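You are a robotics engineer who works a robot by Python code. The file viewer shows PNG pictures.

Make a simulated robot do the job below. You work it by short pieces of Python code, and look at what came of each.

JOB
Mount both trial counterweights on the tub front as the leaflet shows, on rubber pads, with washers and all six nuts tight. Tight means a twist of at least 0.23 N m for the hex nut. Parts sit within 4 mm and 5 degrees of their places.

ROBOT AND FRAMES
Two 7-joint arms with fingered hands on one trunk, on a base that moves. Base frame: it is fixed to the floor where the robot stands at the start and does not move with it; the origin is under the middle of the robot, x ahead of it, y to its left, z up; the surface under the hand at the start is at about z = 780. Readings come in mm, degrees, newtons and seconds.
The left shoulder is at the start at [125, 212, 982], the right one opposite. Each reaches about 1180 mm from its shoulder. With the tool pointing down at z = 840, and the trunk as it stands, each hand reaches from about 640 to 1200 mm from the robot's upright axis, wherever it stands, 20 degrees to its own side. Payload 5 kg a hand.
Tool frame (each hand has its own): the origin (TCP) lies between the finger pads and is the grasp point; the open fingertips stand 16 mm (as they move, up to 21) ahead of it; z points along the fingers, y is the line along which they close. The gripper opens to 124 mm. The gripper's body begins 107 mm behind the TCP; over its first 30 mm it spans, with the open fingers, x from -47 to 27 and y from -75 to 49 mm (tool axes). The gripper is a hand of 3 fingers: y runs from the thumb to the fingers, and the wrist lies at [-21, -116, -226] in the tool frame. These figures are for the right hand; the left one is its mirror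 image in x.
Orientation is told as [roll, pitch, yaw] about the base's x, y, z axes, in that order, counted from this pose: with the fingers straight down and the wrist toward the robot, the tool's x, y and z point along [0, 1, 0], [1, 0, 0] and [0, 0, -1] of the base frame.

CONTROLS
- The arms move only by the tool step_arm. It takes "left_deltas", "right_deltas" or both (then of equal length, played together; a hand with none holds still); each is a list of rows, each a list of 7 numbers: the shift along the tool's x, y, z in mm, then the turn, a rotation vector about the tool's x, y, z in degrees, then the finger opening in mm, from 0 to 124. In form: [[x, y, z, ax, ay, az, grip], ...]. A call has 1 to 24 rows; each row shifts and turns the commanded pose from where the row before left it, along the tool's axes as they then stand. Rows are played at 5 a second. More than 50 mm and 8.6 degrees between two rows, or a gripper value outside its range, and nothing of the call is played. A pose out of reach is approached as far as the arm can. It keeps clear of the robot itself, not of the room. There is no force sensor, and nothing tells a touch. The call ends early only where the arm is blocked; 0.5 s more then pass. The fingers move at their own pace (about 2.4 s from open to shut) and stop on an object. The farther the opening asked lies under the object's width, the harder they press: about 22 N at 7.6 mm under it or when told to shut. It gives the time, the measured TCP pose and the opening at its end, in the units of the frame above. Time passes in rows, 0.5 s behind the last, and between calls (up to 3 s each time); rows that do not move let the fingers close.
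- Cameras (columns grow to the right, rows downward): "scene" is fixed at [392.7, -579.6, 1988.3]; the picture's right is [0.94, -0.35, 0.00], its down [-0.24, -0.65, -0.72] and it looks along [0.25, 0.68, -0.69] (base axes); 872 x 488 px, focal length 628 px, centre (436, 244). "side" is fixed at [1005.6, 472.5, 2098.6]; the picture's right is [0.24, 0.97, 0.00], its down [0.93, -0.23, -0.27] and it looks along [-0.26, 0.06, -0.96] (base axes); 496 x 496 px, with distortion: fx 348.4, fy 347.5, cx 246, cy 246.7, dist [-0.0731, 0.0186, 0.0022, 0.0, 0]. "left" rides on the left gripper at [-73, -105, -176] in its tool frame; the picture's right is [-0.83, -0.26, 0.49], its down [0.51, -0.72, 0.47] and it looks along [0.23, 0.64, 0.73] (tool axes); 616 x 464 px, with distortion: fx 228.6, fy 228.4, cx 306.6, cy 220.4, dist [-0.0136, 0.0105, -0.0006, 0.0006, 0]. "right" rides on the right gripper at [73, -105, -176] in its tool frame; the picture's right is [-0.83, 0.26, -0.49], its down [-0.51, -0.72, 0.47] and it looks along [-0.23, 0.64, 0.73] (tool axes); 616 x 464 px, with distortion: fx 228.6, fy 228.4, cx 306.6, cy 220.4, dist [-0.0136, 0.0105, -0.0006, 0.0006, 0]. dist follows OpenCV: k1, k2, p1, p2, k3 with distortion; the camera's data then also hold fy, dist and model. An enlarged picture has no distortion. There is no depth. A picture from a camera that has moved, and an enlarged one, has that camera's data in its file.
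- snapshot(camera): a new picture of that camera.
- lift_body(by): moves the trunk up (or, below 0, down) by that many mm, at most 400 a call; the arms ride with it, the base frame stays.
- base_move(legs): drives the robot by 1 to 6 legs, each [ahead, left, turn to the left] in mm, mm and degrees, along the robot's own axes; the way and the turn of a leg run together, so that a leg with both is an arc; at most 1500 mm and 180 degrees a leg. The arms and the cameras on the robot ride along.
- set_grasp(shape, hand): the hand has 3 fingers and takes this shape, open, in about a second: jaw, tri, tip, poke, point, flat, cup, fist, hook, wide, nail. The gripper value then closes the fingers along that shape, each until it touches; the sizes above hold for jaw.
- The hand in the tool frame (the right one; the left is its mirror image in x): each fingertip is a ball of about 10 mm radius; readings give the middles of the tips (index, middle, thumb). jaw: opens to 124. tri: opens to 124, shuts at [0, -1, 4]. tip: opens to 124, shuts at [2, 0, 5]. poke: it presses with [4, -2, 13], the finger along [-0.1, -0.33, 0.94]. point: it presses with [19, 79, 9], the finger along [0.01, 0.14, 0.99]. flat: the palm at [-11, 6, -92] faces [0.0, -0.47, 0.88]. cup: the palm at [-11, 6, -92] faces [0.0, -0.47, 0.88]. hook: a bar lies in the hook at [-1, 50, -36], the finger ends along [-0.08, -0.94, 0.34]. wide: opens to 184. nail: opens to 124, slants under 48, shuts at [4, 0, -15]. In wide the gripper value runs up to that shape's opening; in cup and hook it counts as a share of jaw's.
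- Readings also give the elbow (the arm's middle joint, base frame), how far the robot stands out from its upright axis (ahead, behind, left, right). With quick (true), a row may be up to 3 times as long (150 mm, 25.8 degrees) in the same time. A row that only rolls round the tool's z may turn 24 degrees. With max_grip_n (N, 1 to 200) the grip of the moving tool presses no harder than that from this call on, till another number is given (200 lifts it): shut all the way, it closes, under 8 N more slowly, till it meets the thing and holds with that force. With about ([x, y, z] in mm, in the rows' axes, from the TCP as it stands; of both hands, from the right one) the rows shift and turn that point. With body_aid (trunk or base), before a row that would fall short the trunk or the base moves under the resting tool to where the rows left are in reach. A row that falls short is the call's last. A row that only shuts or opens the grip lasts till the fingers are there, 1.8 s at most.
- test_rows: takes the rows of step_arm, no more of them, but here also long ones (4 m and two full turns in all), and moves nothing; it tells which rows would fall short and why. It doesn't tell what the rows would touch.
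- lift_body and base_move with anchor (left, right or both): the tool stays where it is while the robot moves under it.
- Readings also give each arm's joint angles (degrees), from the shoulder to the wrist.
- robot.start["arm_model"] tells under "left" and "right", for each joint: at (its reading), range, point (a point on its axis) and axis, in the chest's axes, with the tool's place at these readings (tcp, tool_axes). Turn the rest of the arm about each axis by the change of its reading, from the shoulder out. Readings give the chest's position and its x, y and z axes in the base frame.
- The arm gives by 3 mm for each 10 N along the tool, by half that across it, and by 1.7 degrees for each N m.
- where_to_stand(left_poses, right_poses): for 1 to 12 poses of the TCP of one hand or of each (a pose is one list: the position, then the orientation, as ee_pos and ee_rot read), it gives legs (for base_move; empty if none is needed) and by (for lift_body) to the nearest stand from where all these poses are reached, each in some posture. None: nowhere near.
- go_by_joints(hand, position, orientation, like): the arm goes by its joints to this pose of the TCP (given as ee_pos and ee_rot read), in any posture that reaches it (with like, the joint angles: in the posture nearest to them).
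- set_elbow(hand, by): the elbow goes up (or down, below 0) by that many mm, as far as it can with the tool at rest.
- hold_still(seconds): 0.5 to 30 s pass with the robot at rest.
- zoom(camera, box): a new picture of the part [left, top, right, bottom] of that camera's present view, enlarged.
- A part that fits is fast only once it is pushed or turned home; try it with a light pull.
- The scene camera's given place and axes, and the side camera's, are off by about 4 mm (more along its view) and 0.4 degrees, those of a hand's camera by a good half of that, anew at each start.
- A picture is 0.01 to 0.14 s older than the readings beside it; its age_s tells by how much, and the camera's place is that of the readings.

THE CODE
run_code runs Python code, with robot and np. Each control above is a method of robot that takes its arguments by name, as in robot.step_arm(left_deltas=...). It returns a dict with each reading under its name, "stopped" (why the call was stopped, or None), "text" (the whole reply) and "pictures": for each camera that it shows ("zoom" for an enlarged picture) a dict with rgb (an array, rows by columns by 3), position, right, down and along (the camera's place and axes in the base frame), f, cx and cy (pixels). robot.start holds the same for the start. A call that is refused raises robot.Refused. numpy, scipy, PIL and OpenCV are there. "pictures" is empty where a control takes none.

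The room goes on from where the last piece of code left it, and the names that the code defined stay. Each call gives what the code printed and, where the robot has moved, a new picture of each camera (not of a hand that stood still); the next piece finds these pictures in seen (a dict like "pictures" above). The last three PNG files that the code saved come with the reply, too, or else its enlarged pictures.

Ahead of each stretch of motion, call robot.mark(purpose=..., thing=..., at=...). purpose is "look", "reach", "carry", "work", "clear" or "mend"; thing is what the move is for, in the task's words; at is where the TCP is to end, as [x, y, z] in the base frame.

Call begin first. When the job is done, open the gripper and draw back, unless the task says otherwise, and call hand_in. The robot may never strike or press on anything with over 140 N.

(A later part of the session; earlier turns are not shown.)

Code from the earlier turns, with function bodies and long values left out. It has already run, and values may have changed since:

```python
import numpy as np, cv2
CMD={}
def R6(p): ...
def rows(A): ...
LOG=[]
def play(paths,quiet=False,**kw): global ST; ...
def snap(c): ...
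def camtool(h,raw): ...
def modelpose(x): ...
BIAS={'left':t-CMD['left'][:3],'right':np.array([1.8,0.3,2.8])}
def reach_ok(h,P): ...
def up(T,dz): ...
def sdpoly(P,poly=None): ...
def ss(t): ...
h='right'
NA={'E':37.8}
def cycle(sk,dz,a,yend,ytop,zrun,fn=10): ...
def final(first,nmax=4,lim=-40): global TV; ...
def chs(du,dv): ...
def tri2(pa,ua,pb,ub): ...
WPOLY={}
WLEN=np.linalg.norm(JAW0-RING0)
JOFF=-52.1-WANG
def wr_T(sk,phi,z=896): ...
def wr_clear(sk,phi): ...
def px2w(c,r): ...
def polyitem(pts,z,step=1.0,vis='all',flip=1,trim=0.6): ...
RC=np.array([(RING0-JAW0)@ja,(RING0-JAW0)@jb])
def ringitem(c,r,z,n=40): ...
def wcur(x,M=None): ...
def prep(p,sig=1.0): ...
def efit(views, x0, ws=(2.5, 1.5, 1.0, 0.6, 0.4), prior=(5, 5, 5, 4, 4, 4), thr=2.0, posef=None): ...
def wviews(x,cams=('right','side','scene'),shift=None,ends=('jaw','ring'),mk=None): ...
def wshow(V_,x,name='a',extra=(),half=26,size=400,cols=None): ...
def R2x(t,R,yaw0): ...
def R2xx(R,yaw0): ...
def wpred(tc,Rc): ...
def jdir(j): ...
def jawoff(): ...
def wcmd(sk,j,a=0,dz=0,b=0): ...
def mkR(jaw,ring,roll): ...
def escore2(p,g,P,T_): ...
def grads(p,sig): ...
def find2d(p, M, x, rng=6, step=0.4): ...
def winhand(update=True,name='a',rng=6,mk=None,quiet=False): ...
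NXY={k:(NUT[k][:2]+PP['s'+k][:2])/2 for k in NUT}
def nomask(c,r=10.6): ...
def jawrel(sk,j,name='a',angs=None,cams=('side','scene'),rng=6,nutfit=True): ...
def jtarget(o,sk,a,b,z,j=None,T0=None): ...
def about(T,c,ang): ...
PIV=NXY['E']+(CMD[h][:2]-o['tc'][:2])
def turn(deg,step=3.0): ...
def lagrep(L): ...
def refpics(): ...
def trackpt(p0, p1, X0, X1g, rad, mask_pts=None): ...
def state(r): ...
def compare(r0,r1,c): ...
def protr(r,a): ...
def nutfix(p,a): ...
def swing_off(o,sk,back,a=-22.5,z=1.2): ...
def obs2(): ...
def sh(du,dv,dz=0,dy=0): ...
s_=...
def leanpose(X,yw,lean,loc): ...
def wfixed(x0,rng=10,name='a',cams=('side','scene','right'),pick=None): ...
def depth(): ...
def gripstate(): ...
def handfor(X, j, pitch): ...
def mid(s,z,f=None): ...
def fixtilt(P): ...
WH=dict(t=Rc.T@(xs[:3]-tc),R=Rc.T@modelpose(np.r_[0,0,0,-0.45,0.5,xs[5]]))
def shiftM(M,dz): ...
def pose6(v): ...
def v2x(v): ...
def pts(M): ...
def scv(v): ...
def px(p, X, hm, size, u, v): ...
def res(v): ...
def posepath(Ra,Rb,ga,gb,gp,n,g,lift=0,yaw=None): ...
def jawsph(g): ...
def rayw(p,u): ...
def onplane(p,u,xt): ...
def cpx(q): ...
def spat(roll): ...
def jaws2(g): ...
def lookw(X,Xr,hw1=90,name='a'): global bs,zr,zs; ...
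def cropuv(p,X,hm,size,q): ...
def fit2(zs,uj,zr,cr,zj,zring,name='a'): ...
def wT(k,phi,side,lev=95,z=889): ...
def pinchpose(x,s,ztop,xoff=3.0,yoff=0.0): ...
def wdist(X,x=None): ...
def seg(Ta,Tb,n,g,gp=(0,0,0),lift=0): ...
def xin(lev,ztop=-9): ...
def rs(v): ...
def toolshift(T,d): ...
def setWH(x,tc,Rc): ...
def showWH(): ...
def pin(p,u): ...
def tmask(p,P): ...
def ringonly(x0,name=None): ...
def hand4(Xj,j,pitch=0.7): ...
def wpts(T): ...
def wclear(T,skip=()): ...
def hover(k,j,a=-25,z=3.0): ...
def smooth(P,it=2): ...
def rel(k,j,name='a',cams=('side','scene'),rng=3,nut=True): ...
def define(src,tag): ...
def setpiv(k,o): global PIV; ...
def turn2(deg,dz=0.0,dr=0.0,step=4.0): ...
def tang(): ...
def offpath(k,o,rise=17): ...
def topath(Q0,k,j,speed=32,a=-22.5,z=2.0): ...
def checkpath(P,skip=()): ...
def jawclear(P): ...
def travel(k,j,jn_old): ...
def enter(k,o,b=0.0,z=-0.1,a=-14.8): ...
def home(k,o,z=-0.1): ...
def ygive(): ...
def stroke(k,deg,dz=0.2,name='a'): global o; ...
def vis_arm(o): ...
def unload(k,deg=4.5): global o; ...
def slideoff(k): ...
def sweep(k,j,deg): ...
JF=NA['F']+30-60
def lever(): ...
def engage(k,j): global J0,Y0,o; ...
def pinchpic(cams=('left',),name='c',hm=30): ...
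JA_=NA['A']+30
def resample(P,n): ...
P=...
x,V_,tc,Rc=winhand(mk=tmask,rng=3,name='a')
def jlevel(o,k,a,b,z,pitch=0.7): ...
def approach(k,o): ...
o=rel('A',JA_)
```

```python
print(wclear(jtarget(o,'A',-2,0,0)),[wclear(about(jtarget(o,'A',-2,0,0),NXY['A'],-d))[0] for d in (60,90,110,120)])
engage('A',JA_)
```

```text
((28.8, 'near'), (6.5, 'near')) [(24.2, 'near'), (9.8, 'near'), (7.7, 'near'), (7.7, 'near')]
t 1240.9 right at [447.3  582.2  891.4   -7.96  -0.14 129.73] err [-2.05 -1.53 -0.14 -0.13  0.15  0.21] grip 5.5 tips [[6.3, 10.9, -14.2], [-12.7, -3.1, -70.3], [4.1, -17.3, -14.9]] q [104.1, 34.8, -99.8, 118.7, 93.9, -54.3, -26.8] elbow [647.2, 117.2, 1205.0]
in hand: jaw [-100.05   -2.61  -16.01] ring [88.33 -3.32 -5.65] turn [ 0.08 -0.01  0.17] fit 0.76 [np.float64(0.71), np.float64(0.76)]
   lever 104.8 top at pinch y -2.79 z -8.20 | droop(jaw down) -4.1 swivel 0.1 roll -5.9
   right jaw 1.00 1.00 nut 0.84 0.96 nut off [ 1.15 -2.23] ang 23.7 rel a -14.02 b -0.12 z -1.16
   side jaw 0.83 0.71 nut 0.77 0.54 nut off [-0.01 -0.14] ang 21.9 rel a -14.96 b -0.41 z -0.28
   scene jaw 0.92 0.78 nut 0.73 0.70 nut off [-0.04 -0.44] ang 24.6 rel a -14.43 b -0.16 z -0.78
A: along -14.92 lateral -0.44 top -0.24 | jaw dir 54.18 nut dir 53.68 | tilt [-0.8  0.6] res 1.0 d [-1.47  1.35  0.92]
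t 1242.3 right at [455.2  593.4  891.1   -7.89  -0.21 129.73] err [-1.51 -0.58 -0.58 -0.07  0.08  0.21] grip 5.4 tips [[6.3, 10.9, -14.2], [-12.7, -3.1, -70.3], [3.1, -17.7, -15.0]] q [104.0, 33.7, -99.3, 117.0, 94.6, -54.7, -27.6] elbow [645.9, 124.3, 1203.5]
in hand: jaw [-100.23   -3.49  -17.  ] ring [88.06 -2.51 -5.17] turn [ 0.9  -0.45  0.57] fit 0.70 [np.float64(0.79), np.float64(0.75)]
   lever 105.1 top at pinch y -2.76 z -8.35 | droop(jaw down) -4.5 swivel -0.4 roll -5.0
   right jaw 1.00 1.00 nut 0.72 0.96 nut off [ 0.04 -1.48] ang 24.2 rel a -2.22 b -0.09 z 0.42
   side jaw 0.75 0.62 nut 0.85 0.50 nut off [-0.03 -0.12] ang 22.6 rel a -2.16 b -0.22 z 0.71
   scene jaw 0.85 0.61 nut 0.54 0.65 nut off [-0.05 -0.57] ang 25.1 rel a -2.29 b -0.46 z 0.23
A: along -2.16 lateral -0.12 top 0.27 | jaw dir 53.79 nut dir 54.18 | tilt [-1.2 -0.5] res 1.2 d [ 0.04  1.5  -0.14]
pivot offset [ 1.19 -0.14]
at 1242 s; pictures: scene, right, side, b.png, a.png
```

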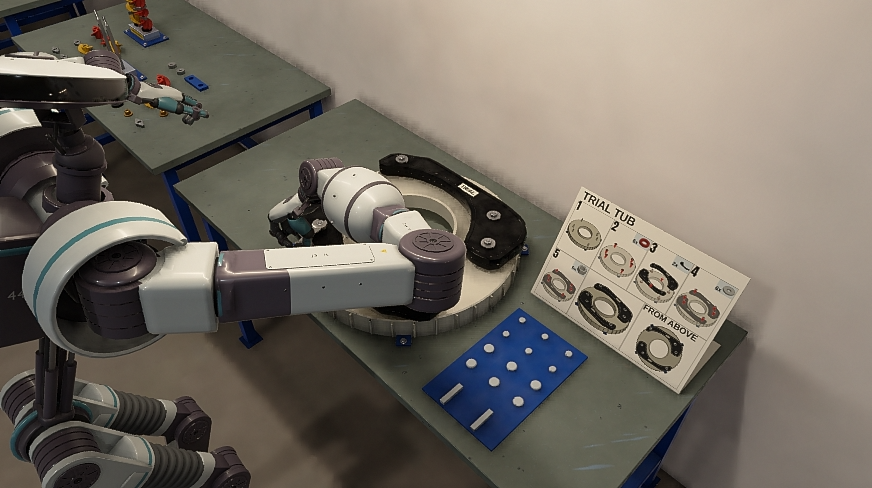

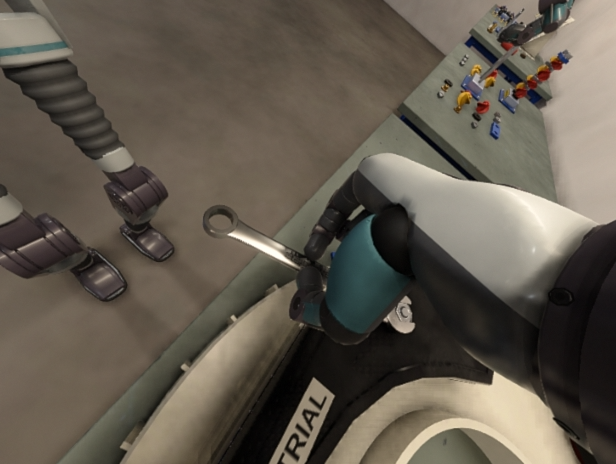

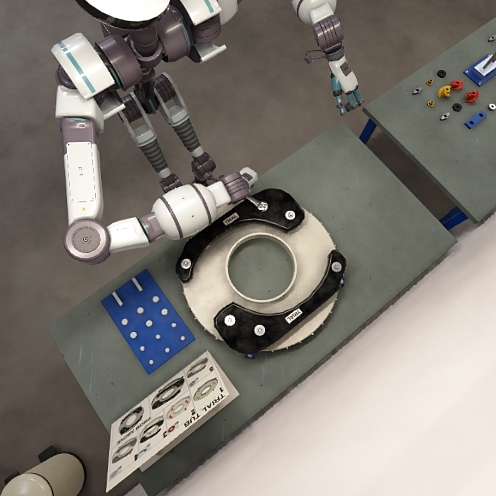

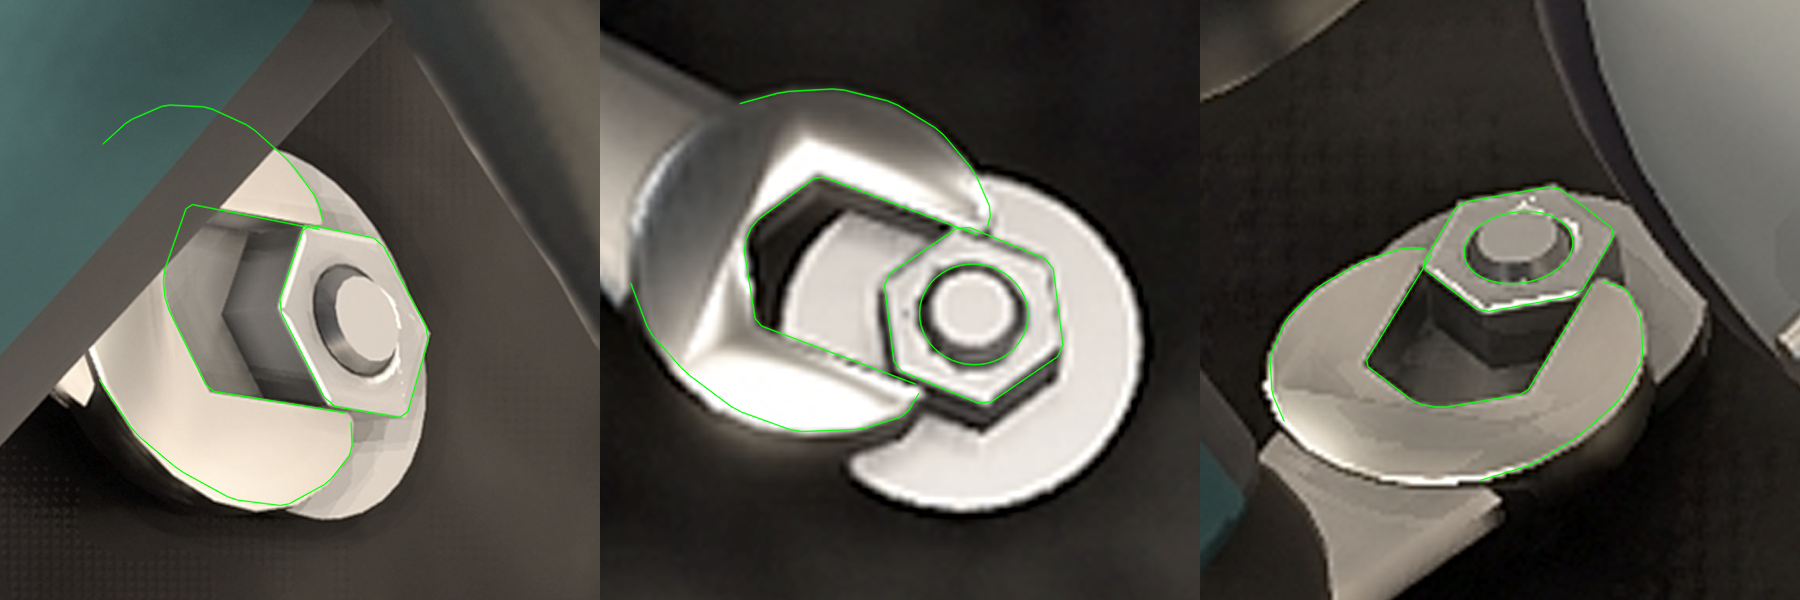

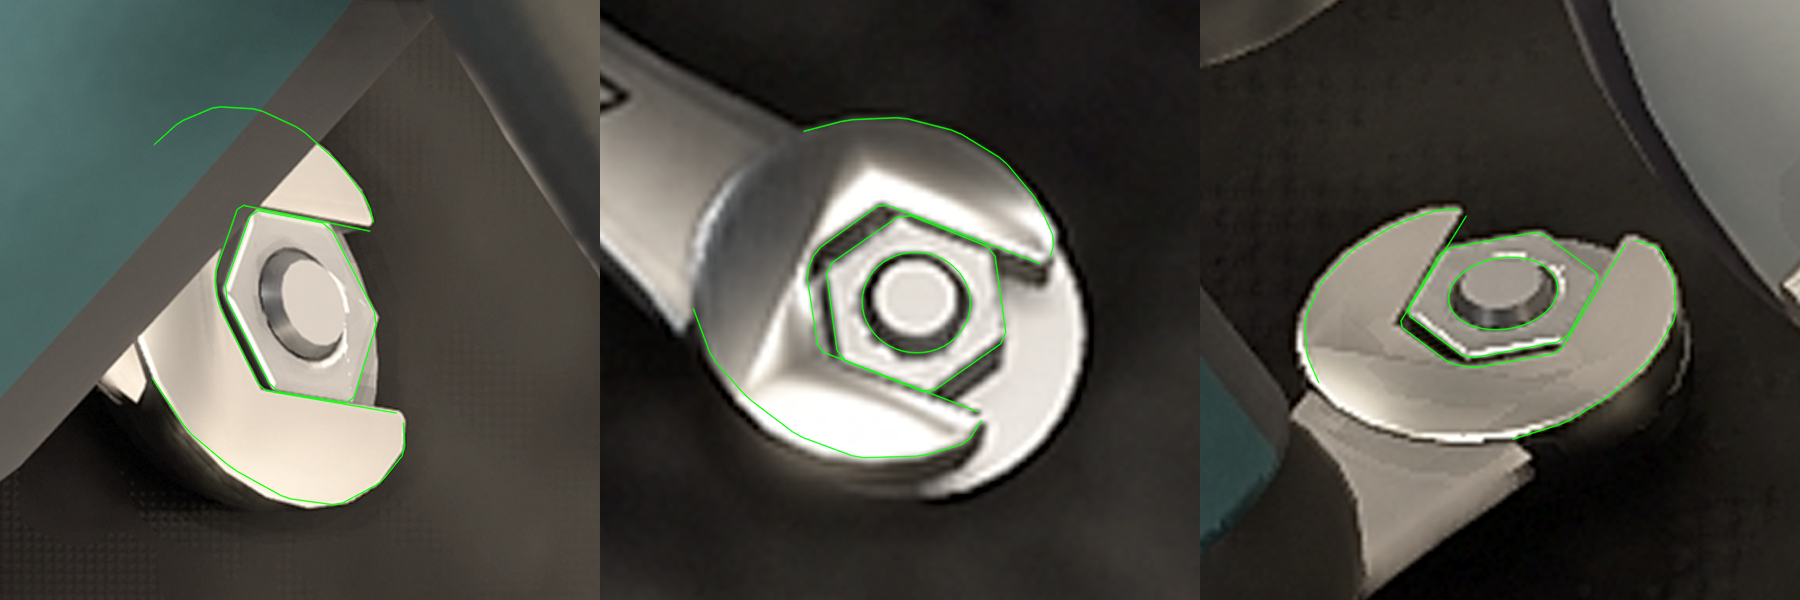

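```python
reach_ok(h,np.array([np.r_[about(CMD[h],PIV,-d),0] for d in np.linspace(0,115,20)]))
robot.mark(purpose='work',thing='hex nut',at=[float(v) for v in about(CMD[h],PIV,-95)[:3].round(0)])
stroke('A',65,dz=-0.2)
```

```text
t 1246.0 right at [441.8  704.   892.3   -3.28   6.86  64.55] err [-1.65  0.51  0.82  0.29 -0.11  0.03] grip 4.2 tips [[6.8, 12.3, -12.3], [-12.7, -3.1, -70.3], [3.1, -17.7, -15.0]] q [97.8, 23.5, -95.2, 120.7, 46.7, -67.8, 63.4] elbow [637.0, 205.2, 1152.8]
in hand: jaw [-100.01   -3.34  -16.62] ring [88.24 -3.39 -4.16] turn [-0.41 -0.19 -0.34] fit 0.86 [np.float64(0.71), np.float64(0.98)]
   lever 104.9 top at pinch y -3.18 z -7.64 | droop(jaw down) -4.7 swivel -0.1 roll -5.4
   right jaw 1.00 1.00 nut 0.69 0.93 nut off [-0.73 -0.73] ang -38.7 rel a -0.75 b 0.22 z -0.55
   side jaw 0.87 0.66 nut 0.94 0.56 nut off [ 0.   -0.15] ang -37.7 rel a -2.06 b -0.73 z -0.26
   scene no jaw 0.31 0.05
A: along -1.81 lateral -0.17 top 0.53 | jaw dir -11.07 nut dir -8.68 | tilt [-0.3  0.3] res 2.6 d [-0.38  0.48  1.08]
==== A turned 62.9 give -0.41 arm -0.26
at 1246 s; pictures: scene, right, side, a.png
```

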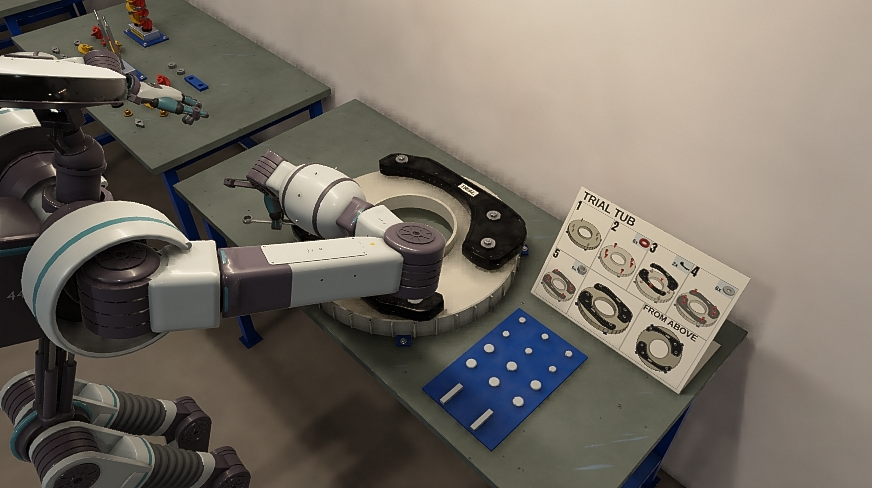

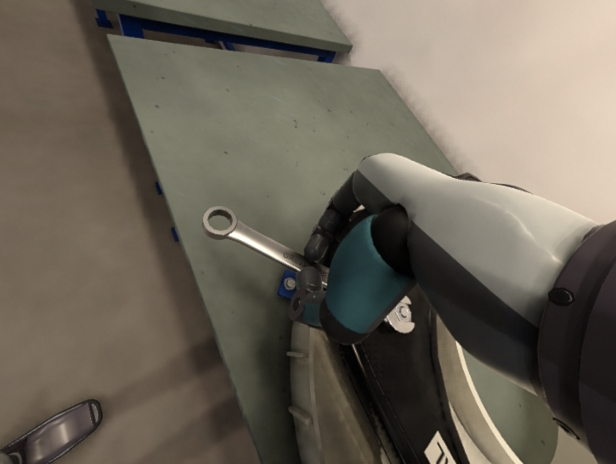

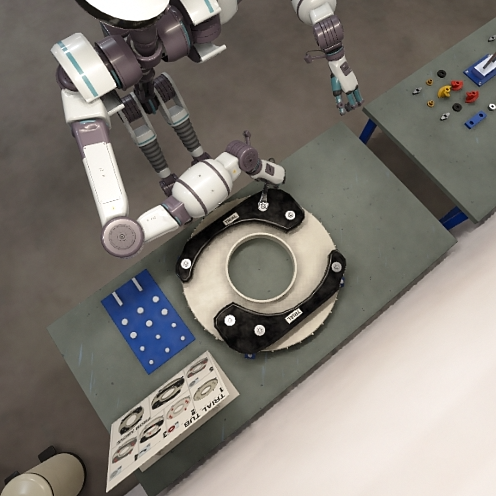

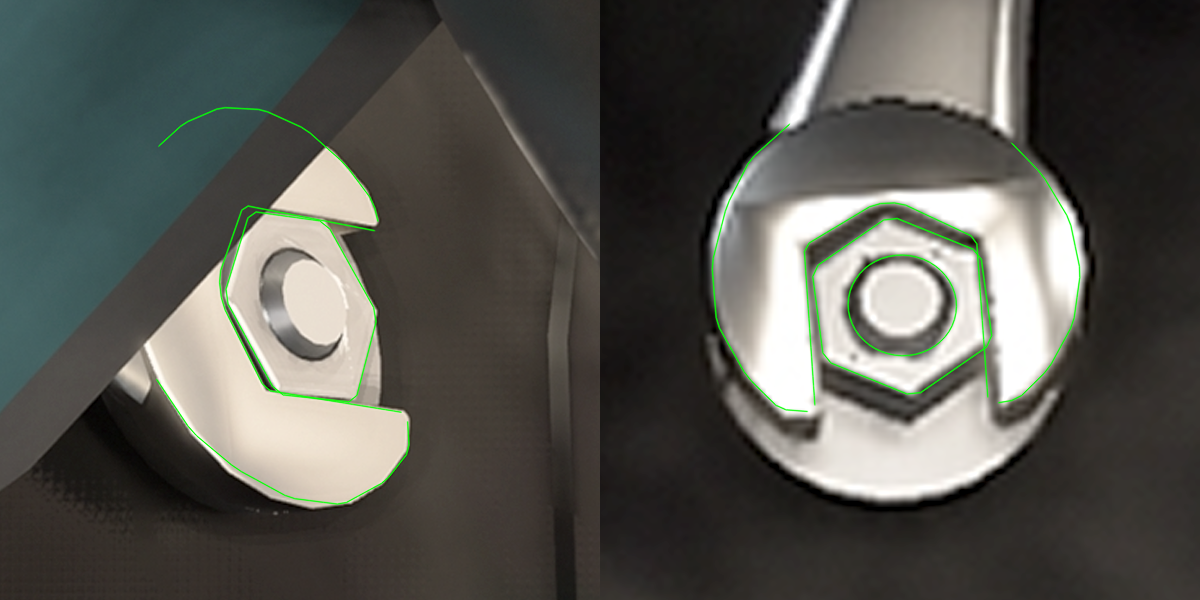

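```python
stroke('A',34,dz=-0.3)
```

```text
t 1248.3 right at [481.7  746.2  891.9    1.34   7.53  30.55] err [-2.38 -1.48  0.72  0.4  -0.24  0.03] grip 3.7 tips [[5.6, 11.1, -13.0], [-12.7, -3.1, -70.3], [3.1, -17.7, -15.0]] q [95.1, 15.8, -92.0, 114.1, 39.7, -86.9, 92.9] elbow [623.3, 264.0, 1129.9]
in hand: jaw [-100.09   -1.29  -17.05] ring [88.04 -5.89 -3.5 ] turn [ 0.06 -0.33 -1.38] fit 0.86 [np.float64(0.65), np.float64(0.91)]
   lever 105.0 top at pinch y -3.66 z -7.45 | droop(jaw down) -5.0 swivel 1.3 roll -5.5
   right jaw 1.00 1.00 nut 0.59 0.87 nut off [-1.51 -2.22] ang -71.5 rel a -2.34 b -0.08 z 1.09
   side jaw 0.83 0.55 nut 0.88 0.48 nut off [ 0.43 -0.3 ] ang -73.1 rel a -1.64 b -0.63 z 0.60
   scene no jaw 0.40 0.20
A: along -1.78 lateral -0.12 top 0.58 | jaw dir -43.65 nut dir -41.53 | tilt [-0.1  0.2] res 2.0 d [ 1.87  1.78 -0.52]
==== A turned 95.7 give -0.89 arm -2.43
at 1248 s; pictures: scene, right, side, a.png
```

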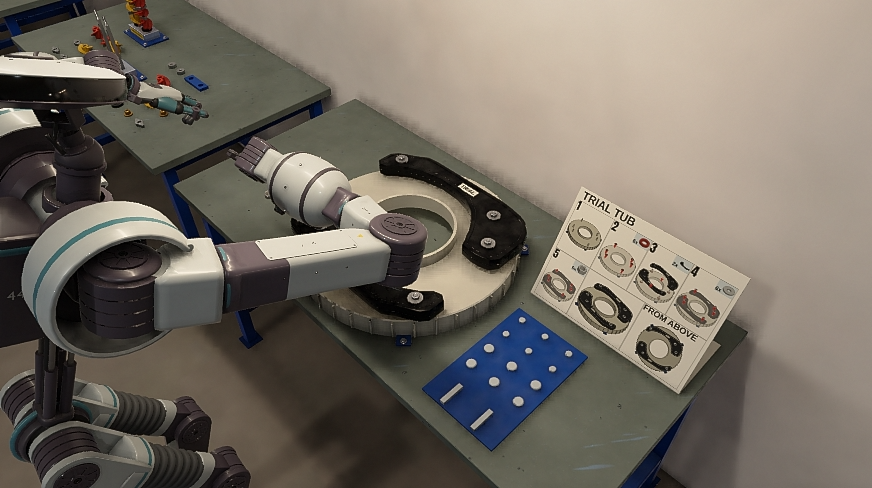

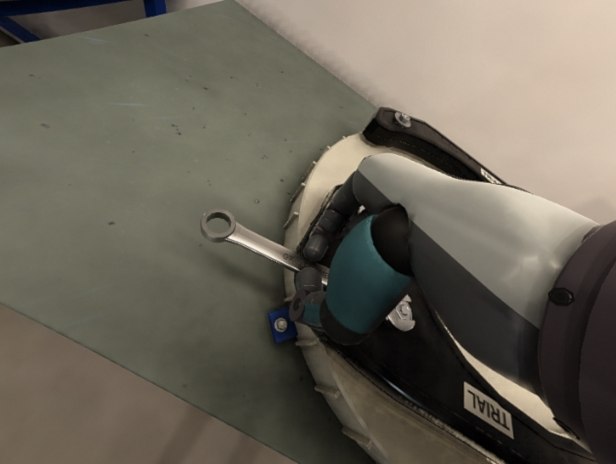

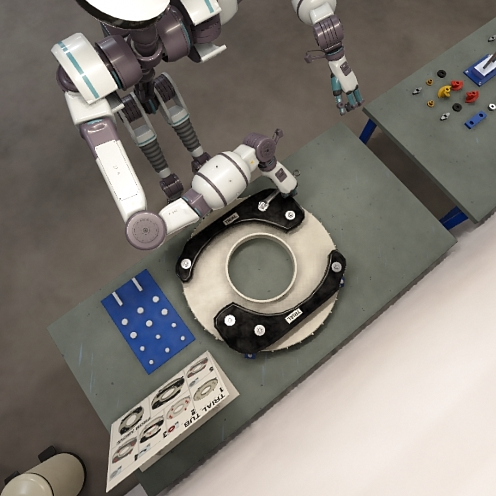

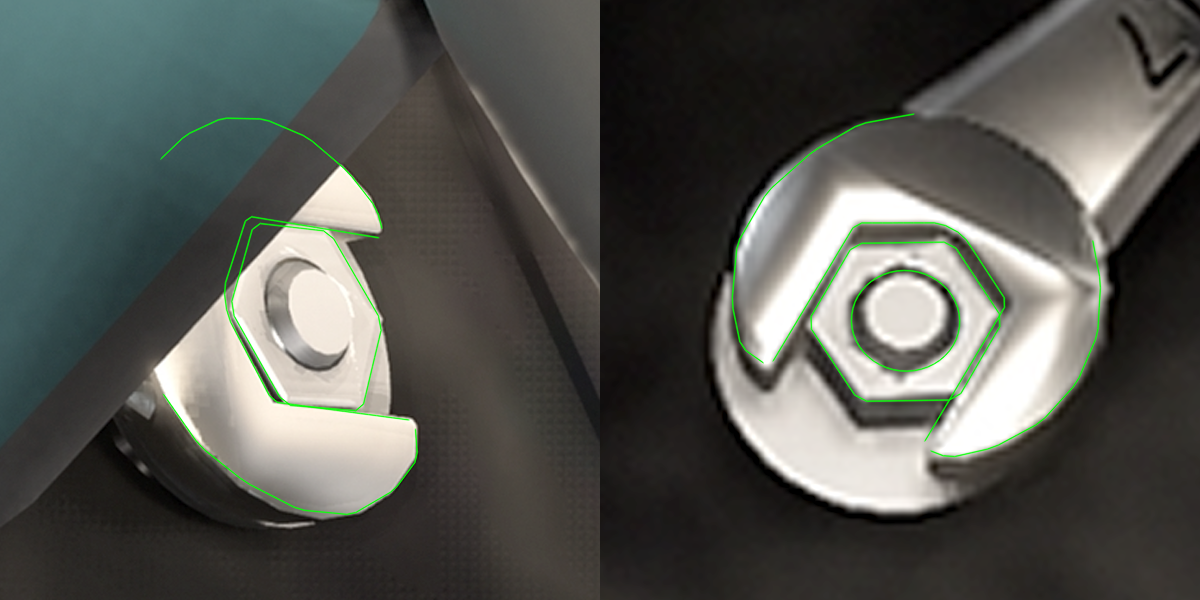

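```python
unload('A',4.2)
```

```text
t 1249.1 right at [476.5  742.1  891.2    0.62   7.5   34.76] err [-1.23 -1.53  0.02  0.26 -0.32  0.04] grip 3.7 tips [[6.3, 12.3, -13.5], [-12.7, -3.1, -70.3], [3.1, -17.7, -15.0]] q [95.4, 16.5, -92.3, 115.0, 40.2, -84.9, 89.4] elbow [624.5, 261.6, 1132.7]
in hand: jaw [-100.31   -3.37  -15.55] ring [88.03 -3.15 -4.47] turn [0.83 0.74 1.52] fit 0.82 [np.float64(0.75), np.float64(0.9)]
   lever 105.1 top at pinch y -3.08 z -7.31 | droop(jaw down) -4.3 swivel -0.1 roll -4.5
   right jaw 1.00 1.00 nut 0.63 0.90 nut off [-3.29  0.06] ang -70.0 rel a -0.84 b 0.10 z -0.26
   side jaw 0.83 0.57 nut 0.91 0.52 nut off [ 0.33 -0.31] ang -69.7 rel a -2.36 b -0.92 z -1.04
   scene no jaw 0.38 0.21
A: along -1.77 lateral -0.24 top 0.73 | jaw dir -41.06 nut dir -40.04 | tilt [-0.3  1.3] res 1.7 d [2.34 0.26 0.99]
==== A {'turn': np.float64(94.21), 'pinch': 0.58, 'arm': 2.41, 'armread': 0.87, 'back': np.float64(1.49)}
at 1249 s; pictures: scene, right, side, a.png
```

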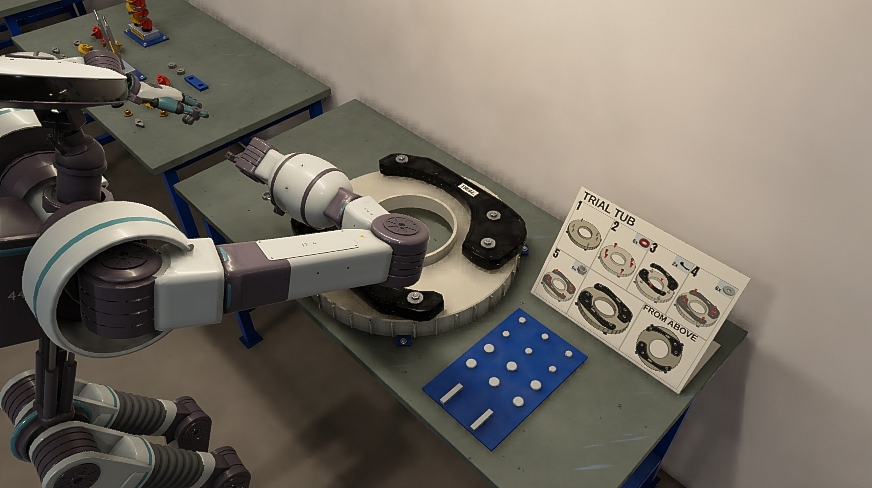

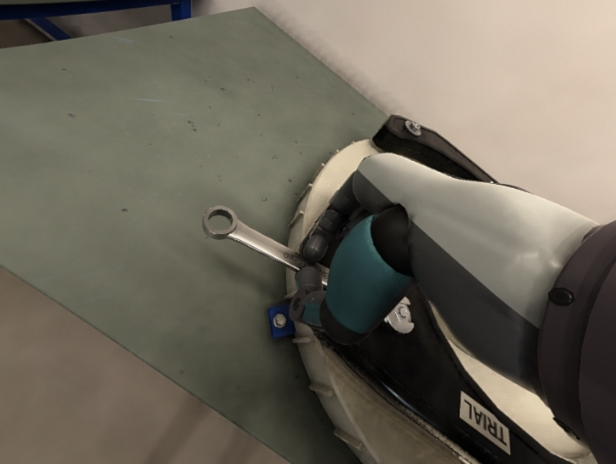

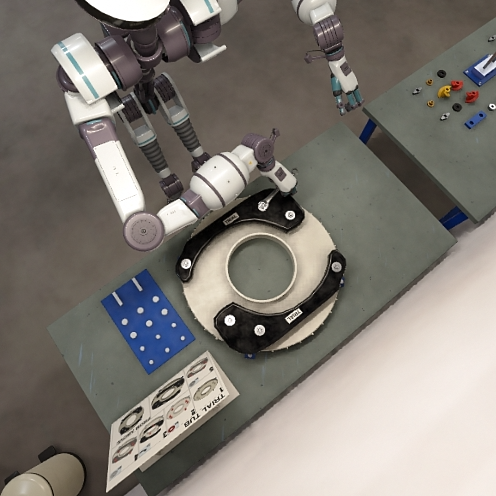

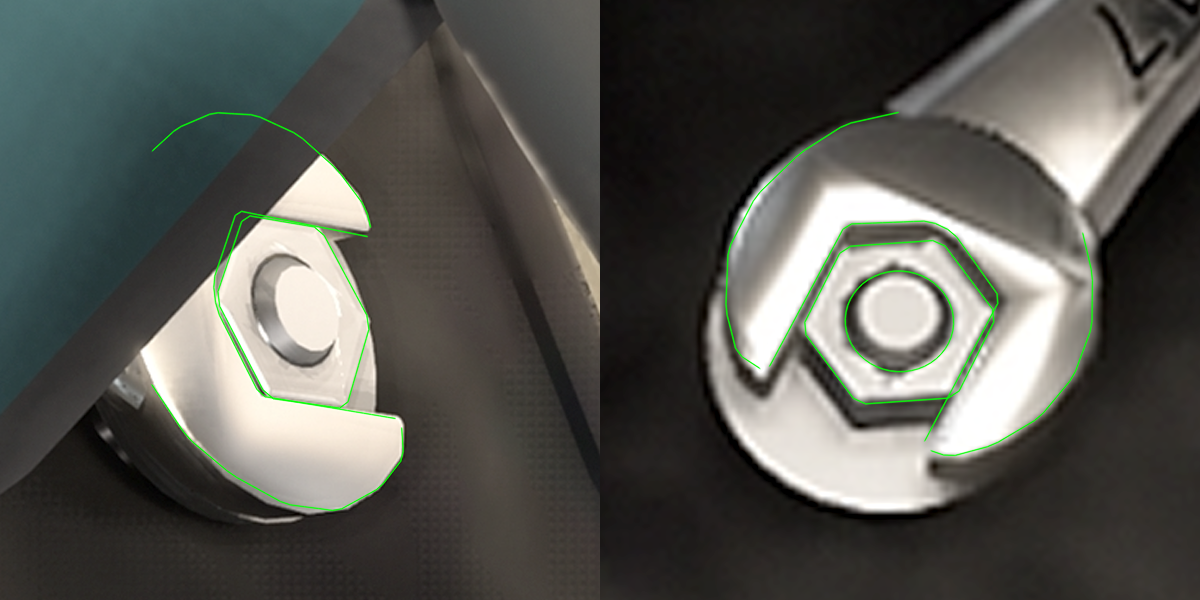

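```python
o['jn']=-40.6
slideoff('A')
JF=NA['F']+30-60
P=travel('F',JF,o['jn'])
s_=np.clip((np.arange(len(P))-2)/(len(P)-6),0,1); P[:,:3]+=np.sin(np.pi*s_)[:,None]**1.0*np.r_[40*jdir(10)[:2],3]
checkpath(P); print(min(jawclear(P)[1:]),len(P)); reach_ok(h,P)
print([ (q[:3]+R6(q[:6])@[-2,-2,-8]).round(0).tolist() for q in P[::2]])
```

```text
t 1250.3 right at [461.9  757.   891.7    0.41   7.61  34.85] err [-0.65  0.35  0.02  0.05 -0.21  0.13] grip 3.4 tips [[6.3, 12.3, -13.5], [-12.7, -3.1, -70.3], [3.1, -17.7, -15.0]] q [95.0, 14.3, -92.1, 114.1, 40.0, -86.1, 90.2] elbow [620.6, 278.4, 1128.1]
in hand: jaw [-100.27   -1.77  -17.07] ring [87.85 -3.57 -2.79] turn [ 1.01 -0.98 -0.54] fit 0.87 [np.float64(0.66), np.float64(0.92)]
   lever 105.2 top at pinch y -2.64 z -7.05 | droop(jaw down) -5.2 swivel 0.5 roll -3.6
jaw from nut [-15.6  13.1   0.9] 20.4
Traceback (most recent call last):
  File "code433", line 2, in <module>
    slideoff('A')
    ~~~~~~~~^^^^^
  File "code414", line 6, in slideoff
    r_=x[:3]-np.r_[NXY[k],899.3]; print('jaw from nut',r_.round(1),np.linalg.norm(r_[:2]).round(1)); assert np.linalg.norm(r_[:2])>21.5
                                                                                                            ^^^^^^^^^^^^^^^^^^^^^^^^^^^
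AssertionError
at 1250 s; pictures: scene, right, side, 4387_zoom.png, 4388_zoom.png
```

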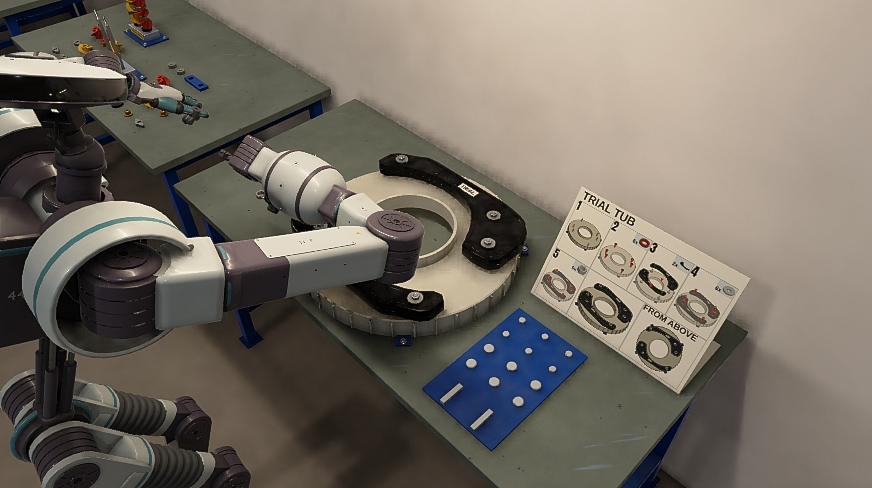

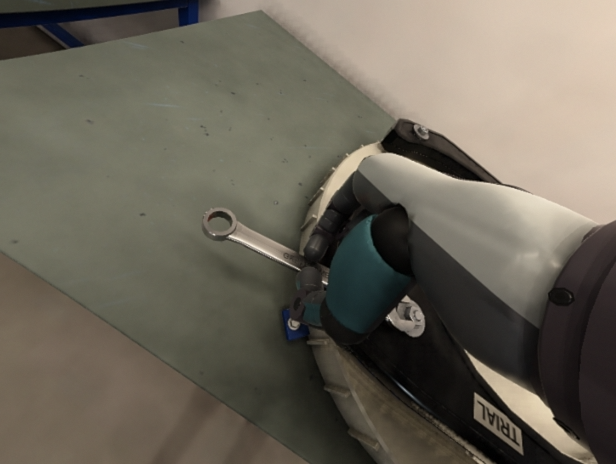

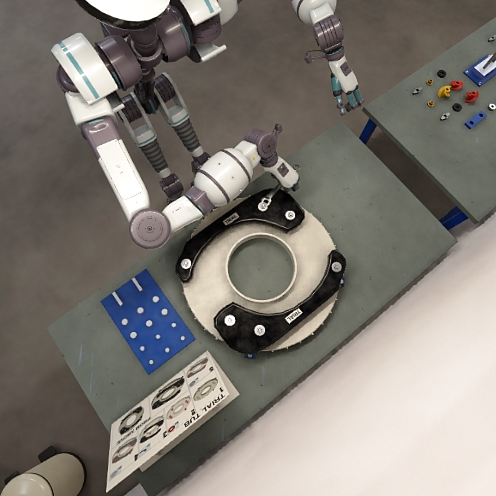

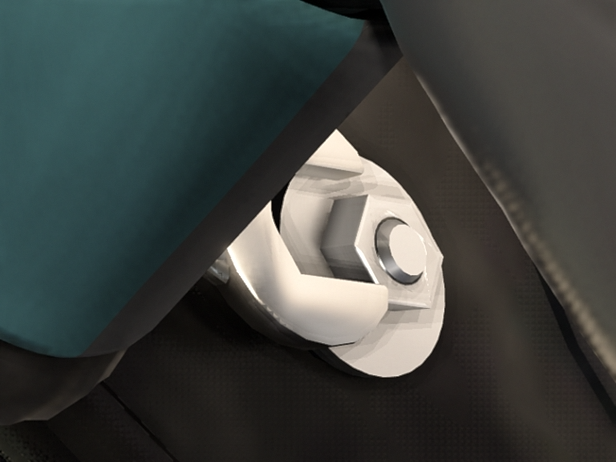

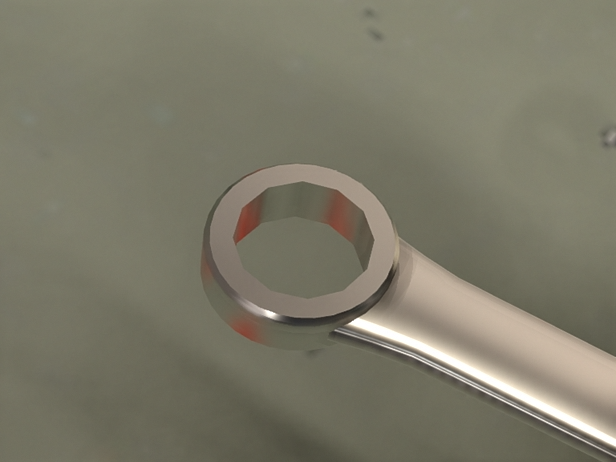

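```python
JF=NA['F']+30-60
JL=-69.1+JOFF; XL=np.array([600,414,893.4])
T0=CMD[h][:6].copy(); Po=[np.r_[T0,0]]
for d,z in ((3.5,6),(2,14)):
    Q=T0.copy(); Q[:3]+=-d*jdir(-40.6)+[0,0,z]; Po.append(np.r_[Q,0])
Tl=hand4(XL,JL,0.65); Pa=seg(Po[-1],up(Tl,16),8,0,gp=(4,-2,-9),lift=6)
s_=np.linspace(0,1,len(Pa)); Pa[:,:3]+=np.sin(np.pi*s_)[:,None]*np.r_[22*jdir(15)[:2],0]
P=smooth(np.vstack([Po,Pa[1:],[np.r_[up(Tl,7),0],np.r_[up(Tl,2.5),0],np.r_[up(Tl,0.8),0]]]),1)
for q,jc in zip(P,jawclear(P)): print(q[:6].round(1),wclear(q),jc)
print(np.abs(np.array(rows(P))[:,:3]).max(0)); reach_ok(h,P)
print([sdpoly(np.array([(np.r_[XL[:2]]-s*jdir(-69.1)[:2])]),WPOLY['near']).round(1) for s in (0,50,100,150,188)])
```

```text
[462.5 756.6 891.7   0.4   7.8  34.7] ((21.5, 'near'), (6.5, 'near')) (2.2, 'A')
[460.8 758.1 898.2   0.4   7.8  34.7] ((27.3, 'near'), (13.0, 'near')) (4.0, 'A')
[464.8 754.  904.    0.4   7.8  34.4] ((27.6, 'near'), (18.8, 'near')) (5.6, 'A')
[477.9 738.6 906.9   0.7   7.6  33.5] ((23.2, 'near'), (13.4, 'nutA')) (8.5, 'A')
[496.6 711.9 908.3   1.2   7.4  31.8] ((24.7, 'near'), (9.7, 'nutA')) (14.0, 'A')
[516.1 677.6 909.4   1.8   7.1  29.8] ((19.7, 'nutA'), (10.6, 'nutA')) (50.4, 'A')
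[534.2 639.1 909.5   2.4   6.7  27.5] ((12.5, 'nutA'), (10.7, 'nutA')) (92.7, 'A')
[549.1 599.7 908.3   3.    6.3  25.2] ((25.0, 'near'), (9.7, 'nutA')) (134.8, 'A')
[559.7 563.1 906.2   3.5   6.   23.2] ((23.0, 'near'), (5.4, 'nutA')) (135.8, 'F')
[565.1 532.8 904.    3.9   5.6  21.5] ((20.8, 'near'), (17.0, 'near')) (108.5, 'F')
[566.4 514.5 900.2   4.2   5.4  20.5] ((17.1, 'near'), (13.4, 'near')) (93.4, 'F')
[566.4 509.3 894.2   4.3   5.4  20.3] ((11.1, 'near'), (7.4, 'near')) (89.6, 'F')
[566.4 509.3 889.3   4.3   5.4  20.3] ((6.2, 'near'), (2.4, 'near')) (89.6, 'F')
[566.4 509.3 886.9   4.3   5.4  20.3] ((3.8, 'near'), (0.0, 'near')) (89.6, 'F')
[42.26  6.84  6.29]
[array([-23.7]), array([-21.5]), array([-22.3]), array([-31.8]), array([-33.9])]
at 1250 s; pictures: scene, side
```

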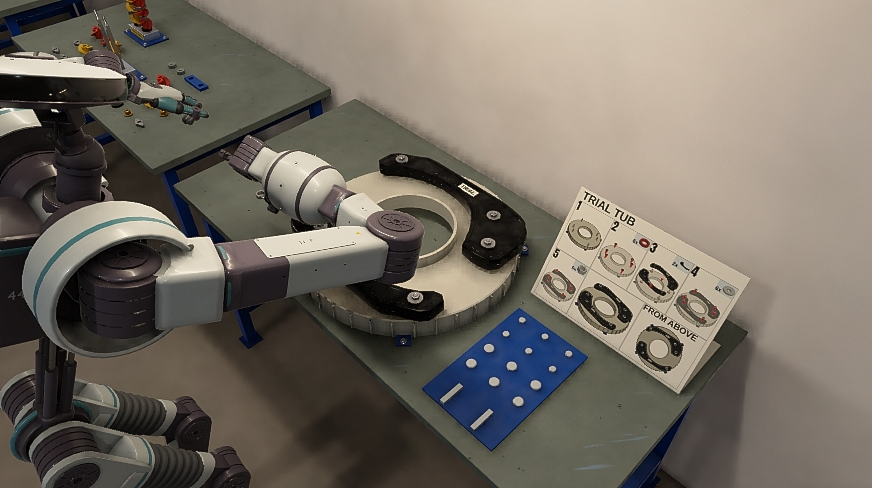

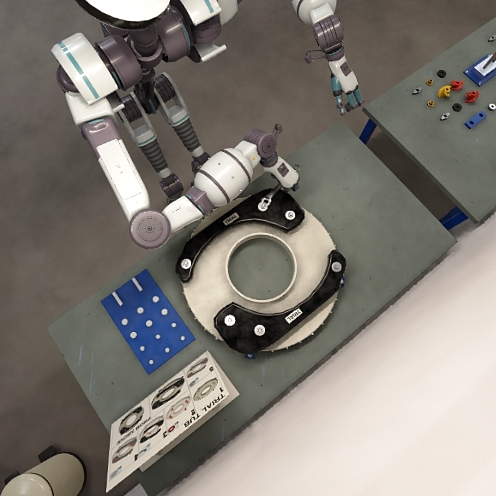

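```python
Pa=seg(Po[-1],up(Tl,20),9,0,gp=(4,-2,-9),lift=9)
s_=np.linspace(0,1,len(Pa)); Pa[:,:3]+=np.sin(np.pi*s_)[:,None]*np.r_[22*jdir(15)[:2],0]
P=smooth(np.vstack([Po,Pa[1:],[np.r_[up(Tl,9),0],np.r_[up(Tl,3),0],np.r_[up(Tl,0.8),0]]]),1); print([wclear(q)[1][0] for q in P])
robot.mark(purpose='mend',thing='wrench',at=[float(v) for v in P[-1,:3].round(0)])
play({h:P})
x,V_,tc,Rc=winhand(mk=tmask,rng=6,name=None); showWH()
x,tc,Rc=wfixed(x,rng=4,name='a',cams=('side','scene','right'))
```

```text
[6.5, 13.0, 19.0, 16.8, 11.6, 13.9, 15.3, 15.5, 11.8, 9.9, 21.1, 16.9, 9.5, 3.2, 0.0]
t 1253.6 right at [566.5  507.9  887.2    4.65   5.57  20.3 ] err [ 0.1  -1.36  0.32  0.39  0.18  0.03] grip 0.5 tips [[7.1, 5.4, -17.2], [-12.6, -2.8, -70.2], [3.0, -11.2, -18.2]] q [91.5, 47.9, -91.7, 133.4, 33.6, -81.9, 93.9] elbow [599.7, 4.6, 1150.8]
in hand: jaw [-100.52   -0.42  -19.41] ring [87.21  0.38 -0.58] turn [ 0.14 -1.39  0.8 ] fit 0.56 [np.float64(0.27), np.float64(0.99)]
   lever 105.7 top at pinch y 0.15 z -6.79 | droop(jaw down) -6.6 swivel -0.3 roll -3.3
   side jaw 0.38 [-1.3 -4.2  0.6]
   side ring 0.99 [-1.2  0.8  0.6]
   scene jaw 0.12 [-1.3  3.3  2.7]
   scene ring 0.12 [-3.6  3.2  2.9]
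   right jaw 0.24 [-0.  -0.6  0.4]
   right ring 0.98 [ 0. -0.  0.]
wrench [601.67 413.65 893.54  -0.1   -0.11 -55.63] ring [536.54 590.69 896.1 ] fit 0.99 in tool jaw [-100.5   -0.3  -17.6] ring [87.3  0.8  0.2]
at 1254 s; pictures: scene, right, side, a.png
```

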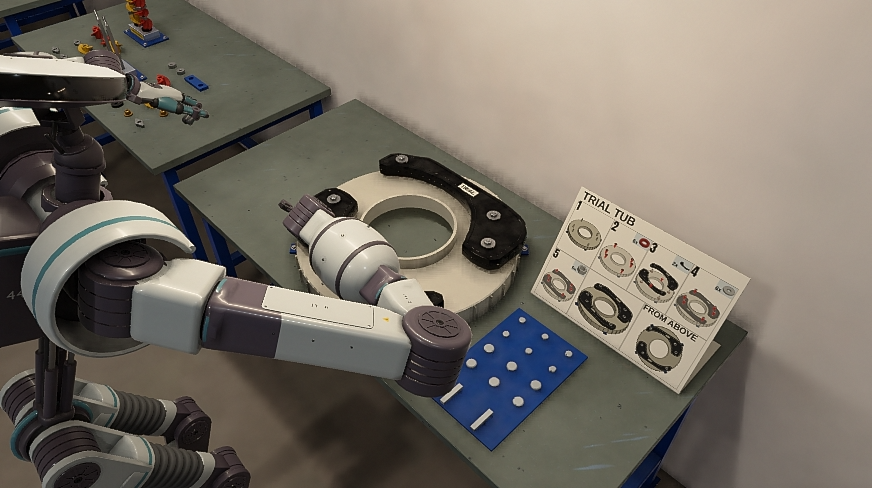

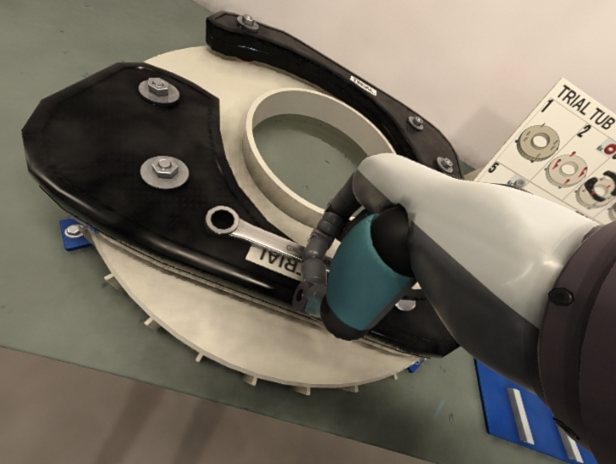

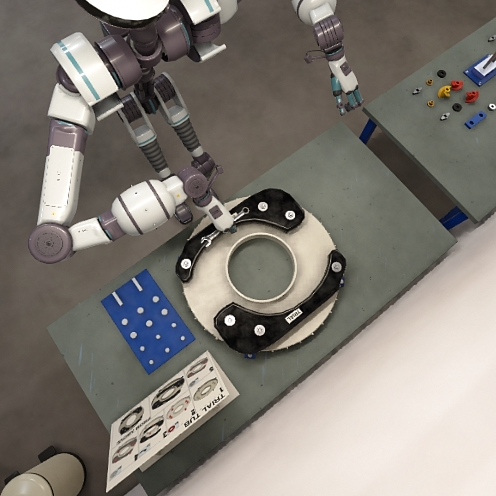

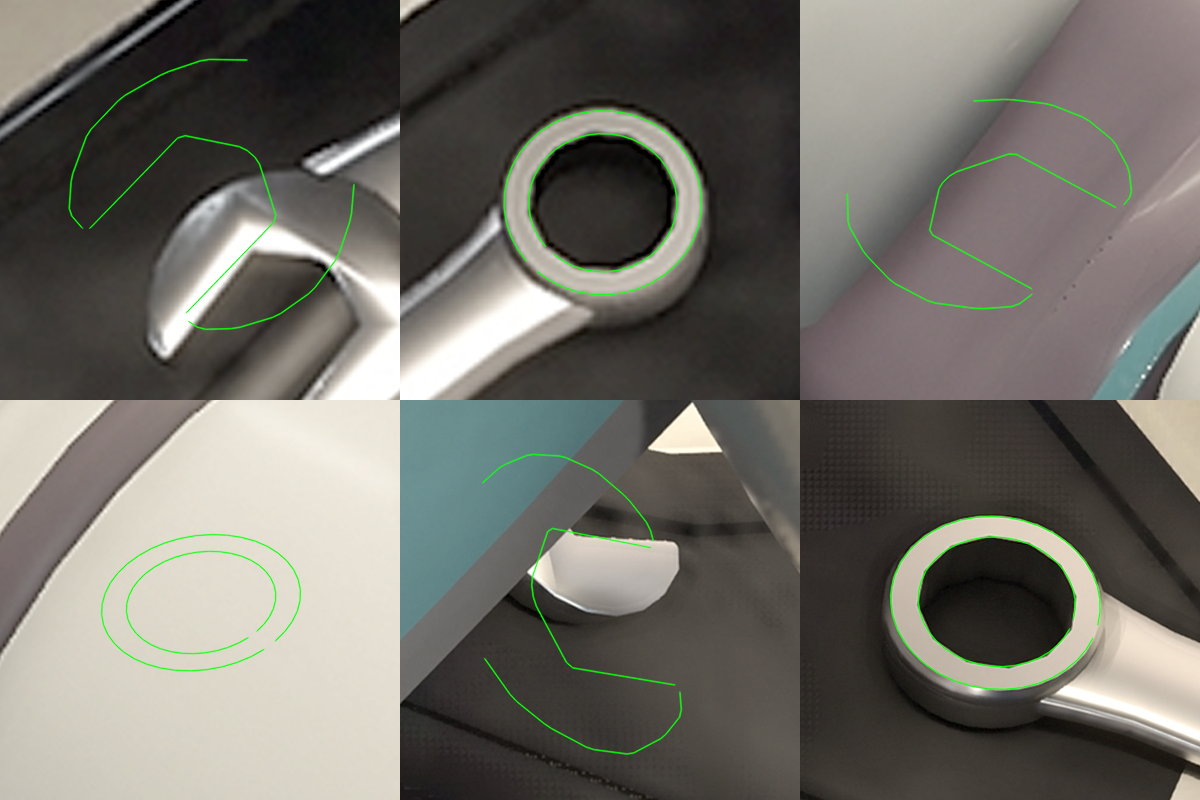

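```python
x0=np.array([618.5,420.5,893.5,0,0,-50.3])
x,tc,Rc=wfixed(x0,rng=5,name='a',cams=('side','right'))
R=modelpose(x)
for s in (0,85,WLEN): X=x[:3]+R@np.r_[RC*(1-s/WLEN),-0.4]; print(s,X.round(1),(Rc.T@(X-tc)).round(2),sdpoly(X[None,:2],WPOLY['near']).round(1))
pinchpic(('right','side'),'b',40)
```

```text
side jaw 0.94 [ 0.9  0.1 -0.3]
   side ring 0.99 [-2.5  1.6  1.1]
   right jaw 0.48 [-0.9 -0.  -0.7]
   right ring 0.99 [-0.7  0.1 -0.2]
wrench [618.09 420.67 889.92   0.69   0.83 -50.19] ring [536.55 590.69 896.14] fit 0.95 in tool jaw [-100.    17.8  -15.1] ring [87.3  0.8  0.1]
0 [536.5 590.7 892.7] [86.97  1.01  3.51] [-37.6]
85 [573.3 514.1 891.3] [ 2.7   8.56 -4.68] [-11.6]
188.64278411855568 [618.1 420.7 889.5] [-100.04   17.78  -14.67] [-11.7]
at 1254 s; pictures: a.png, b.png
```

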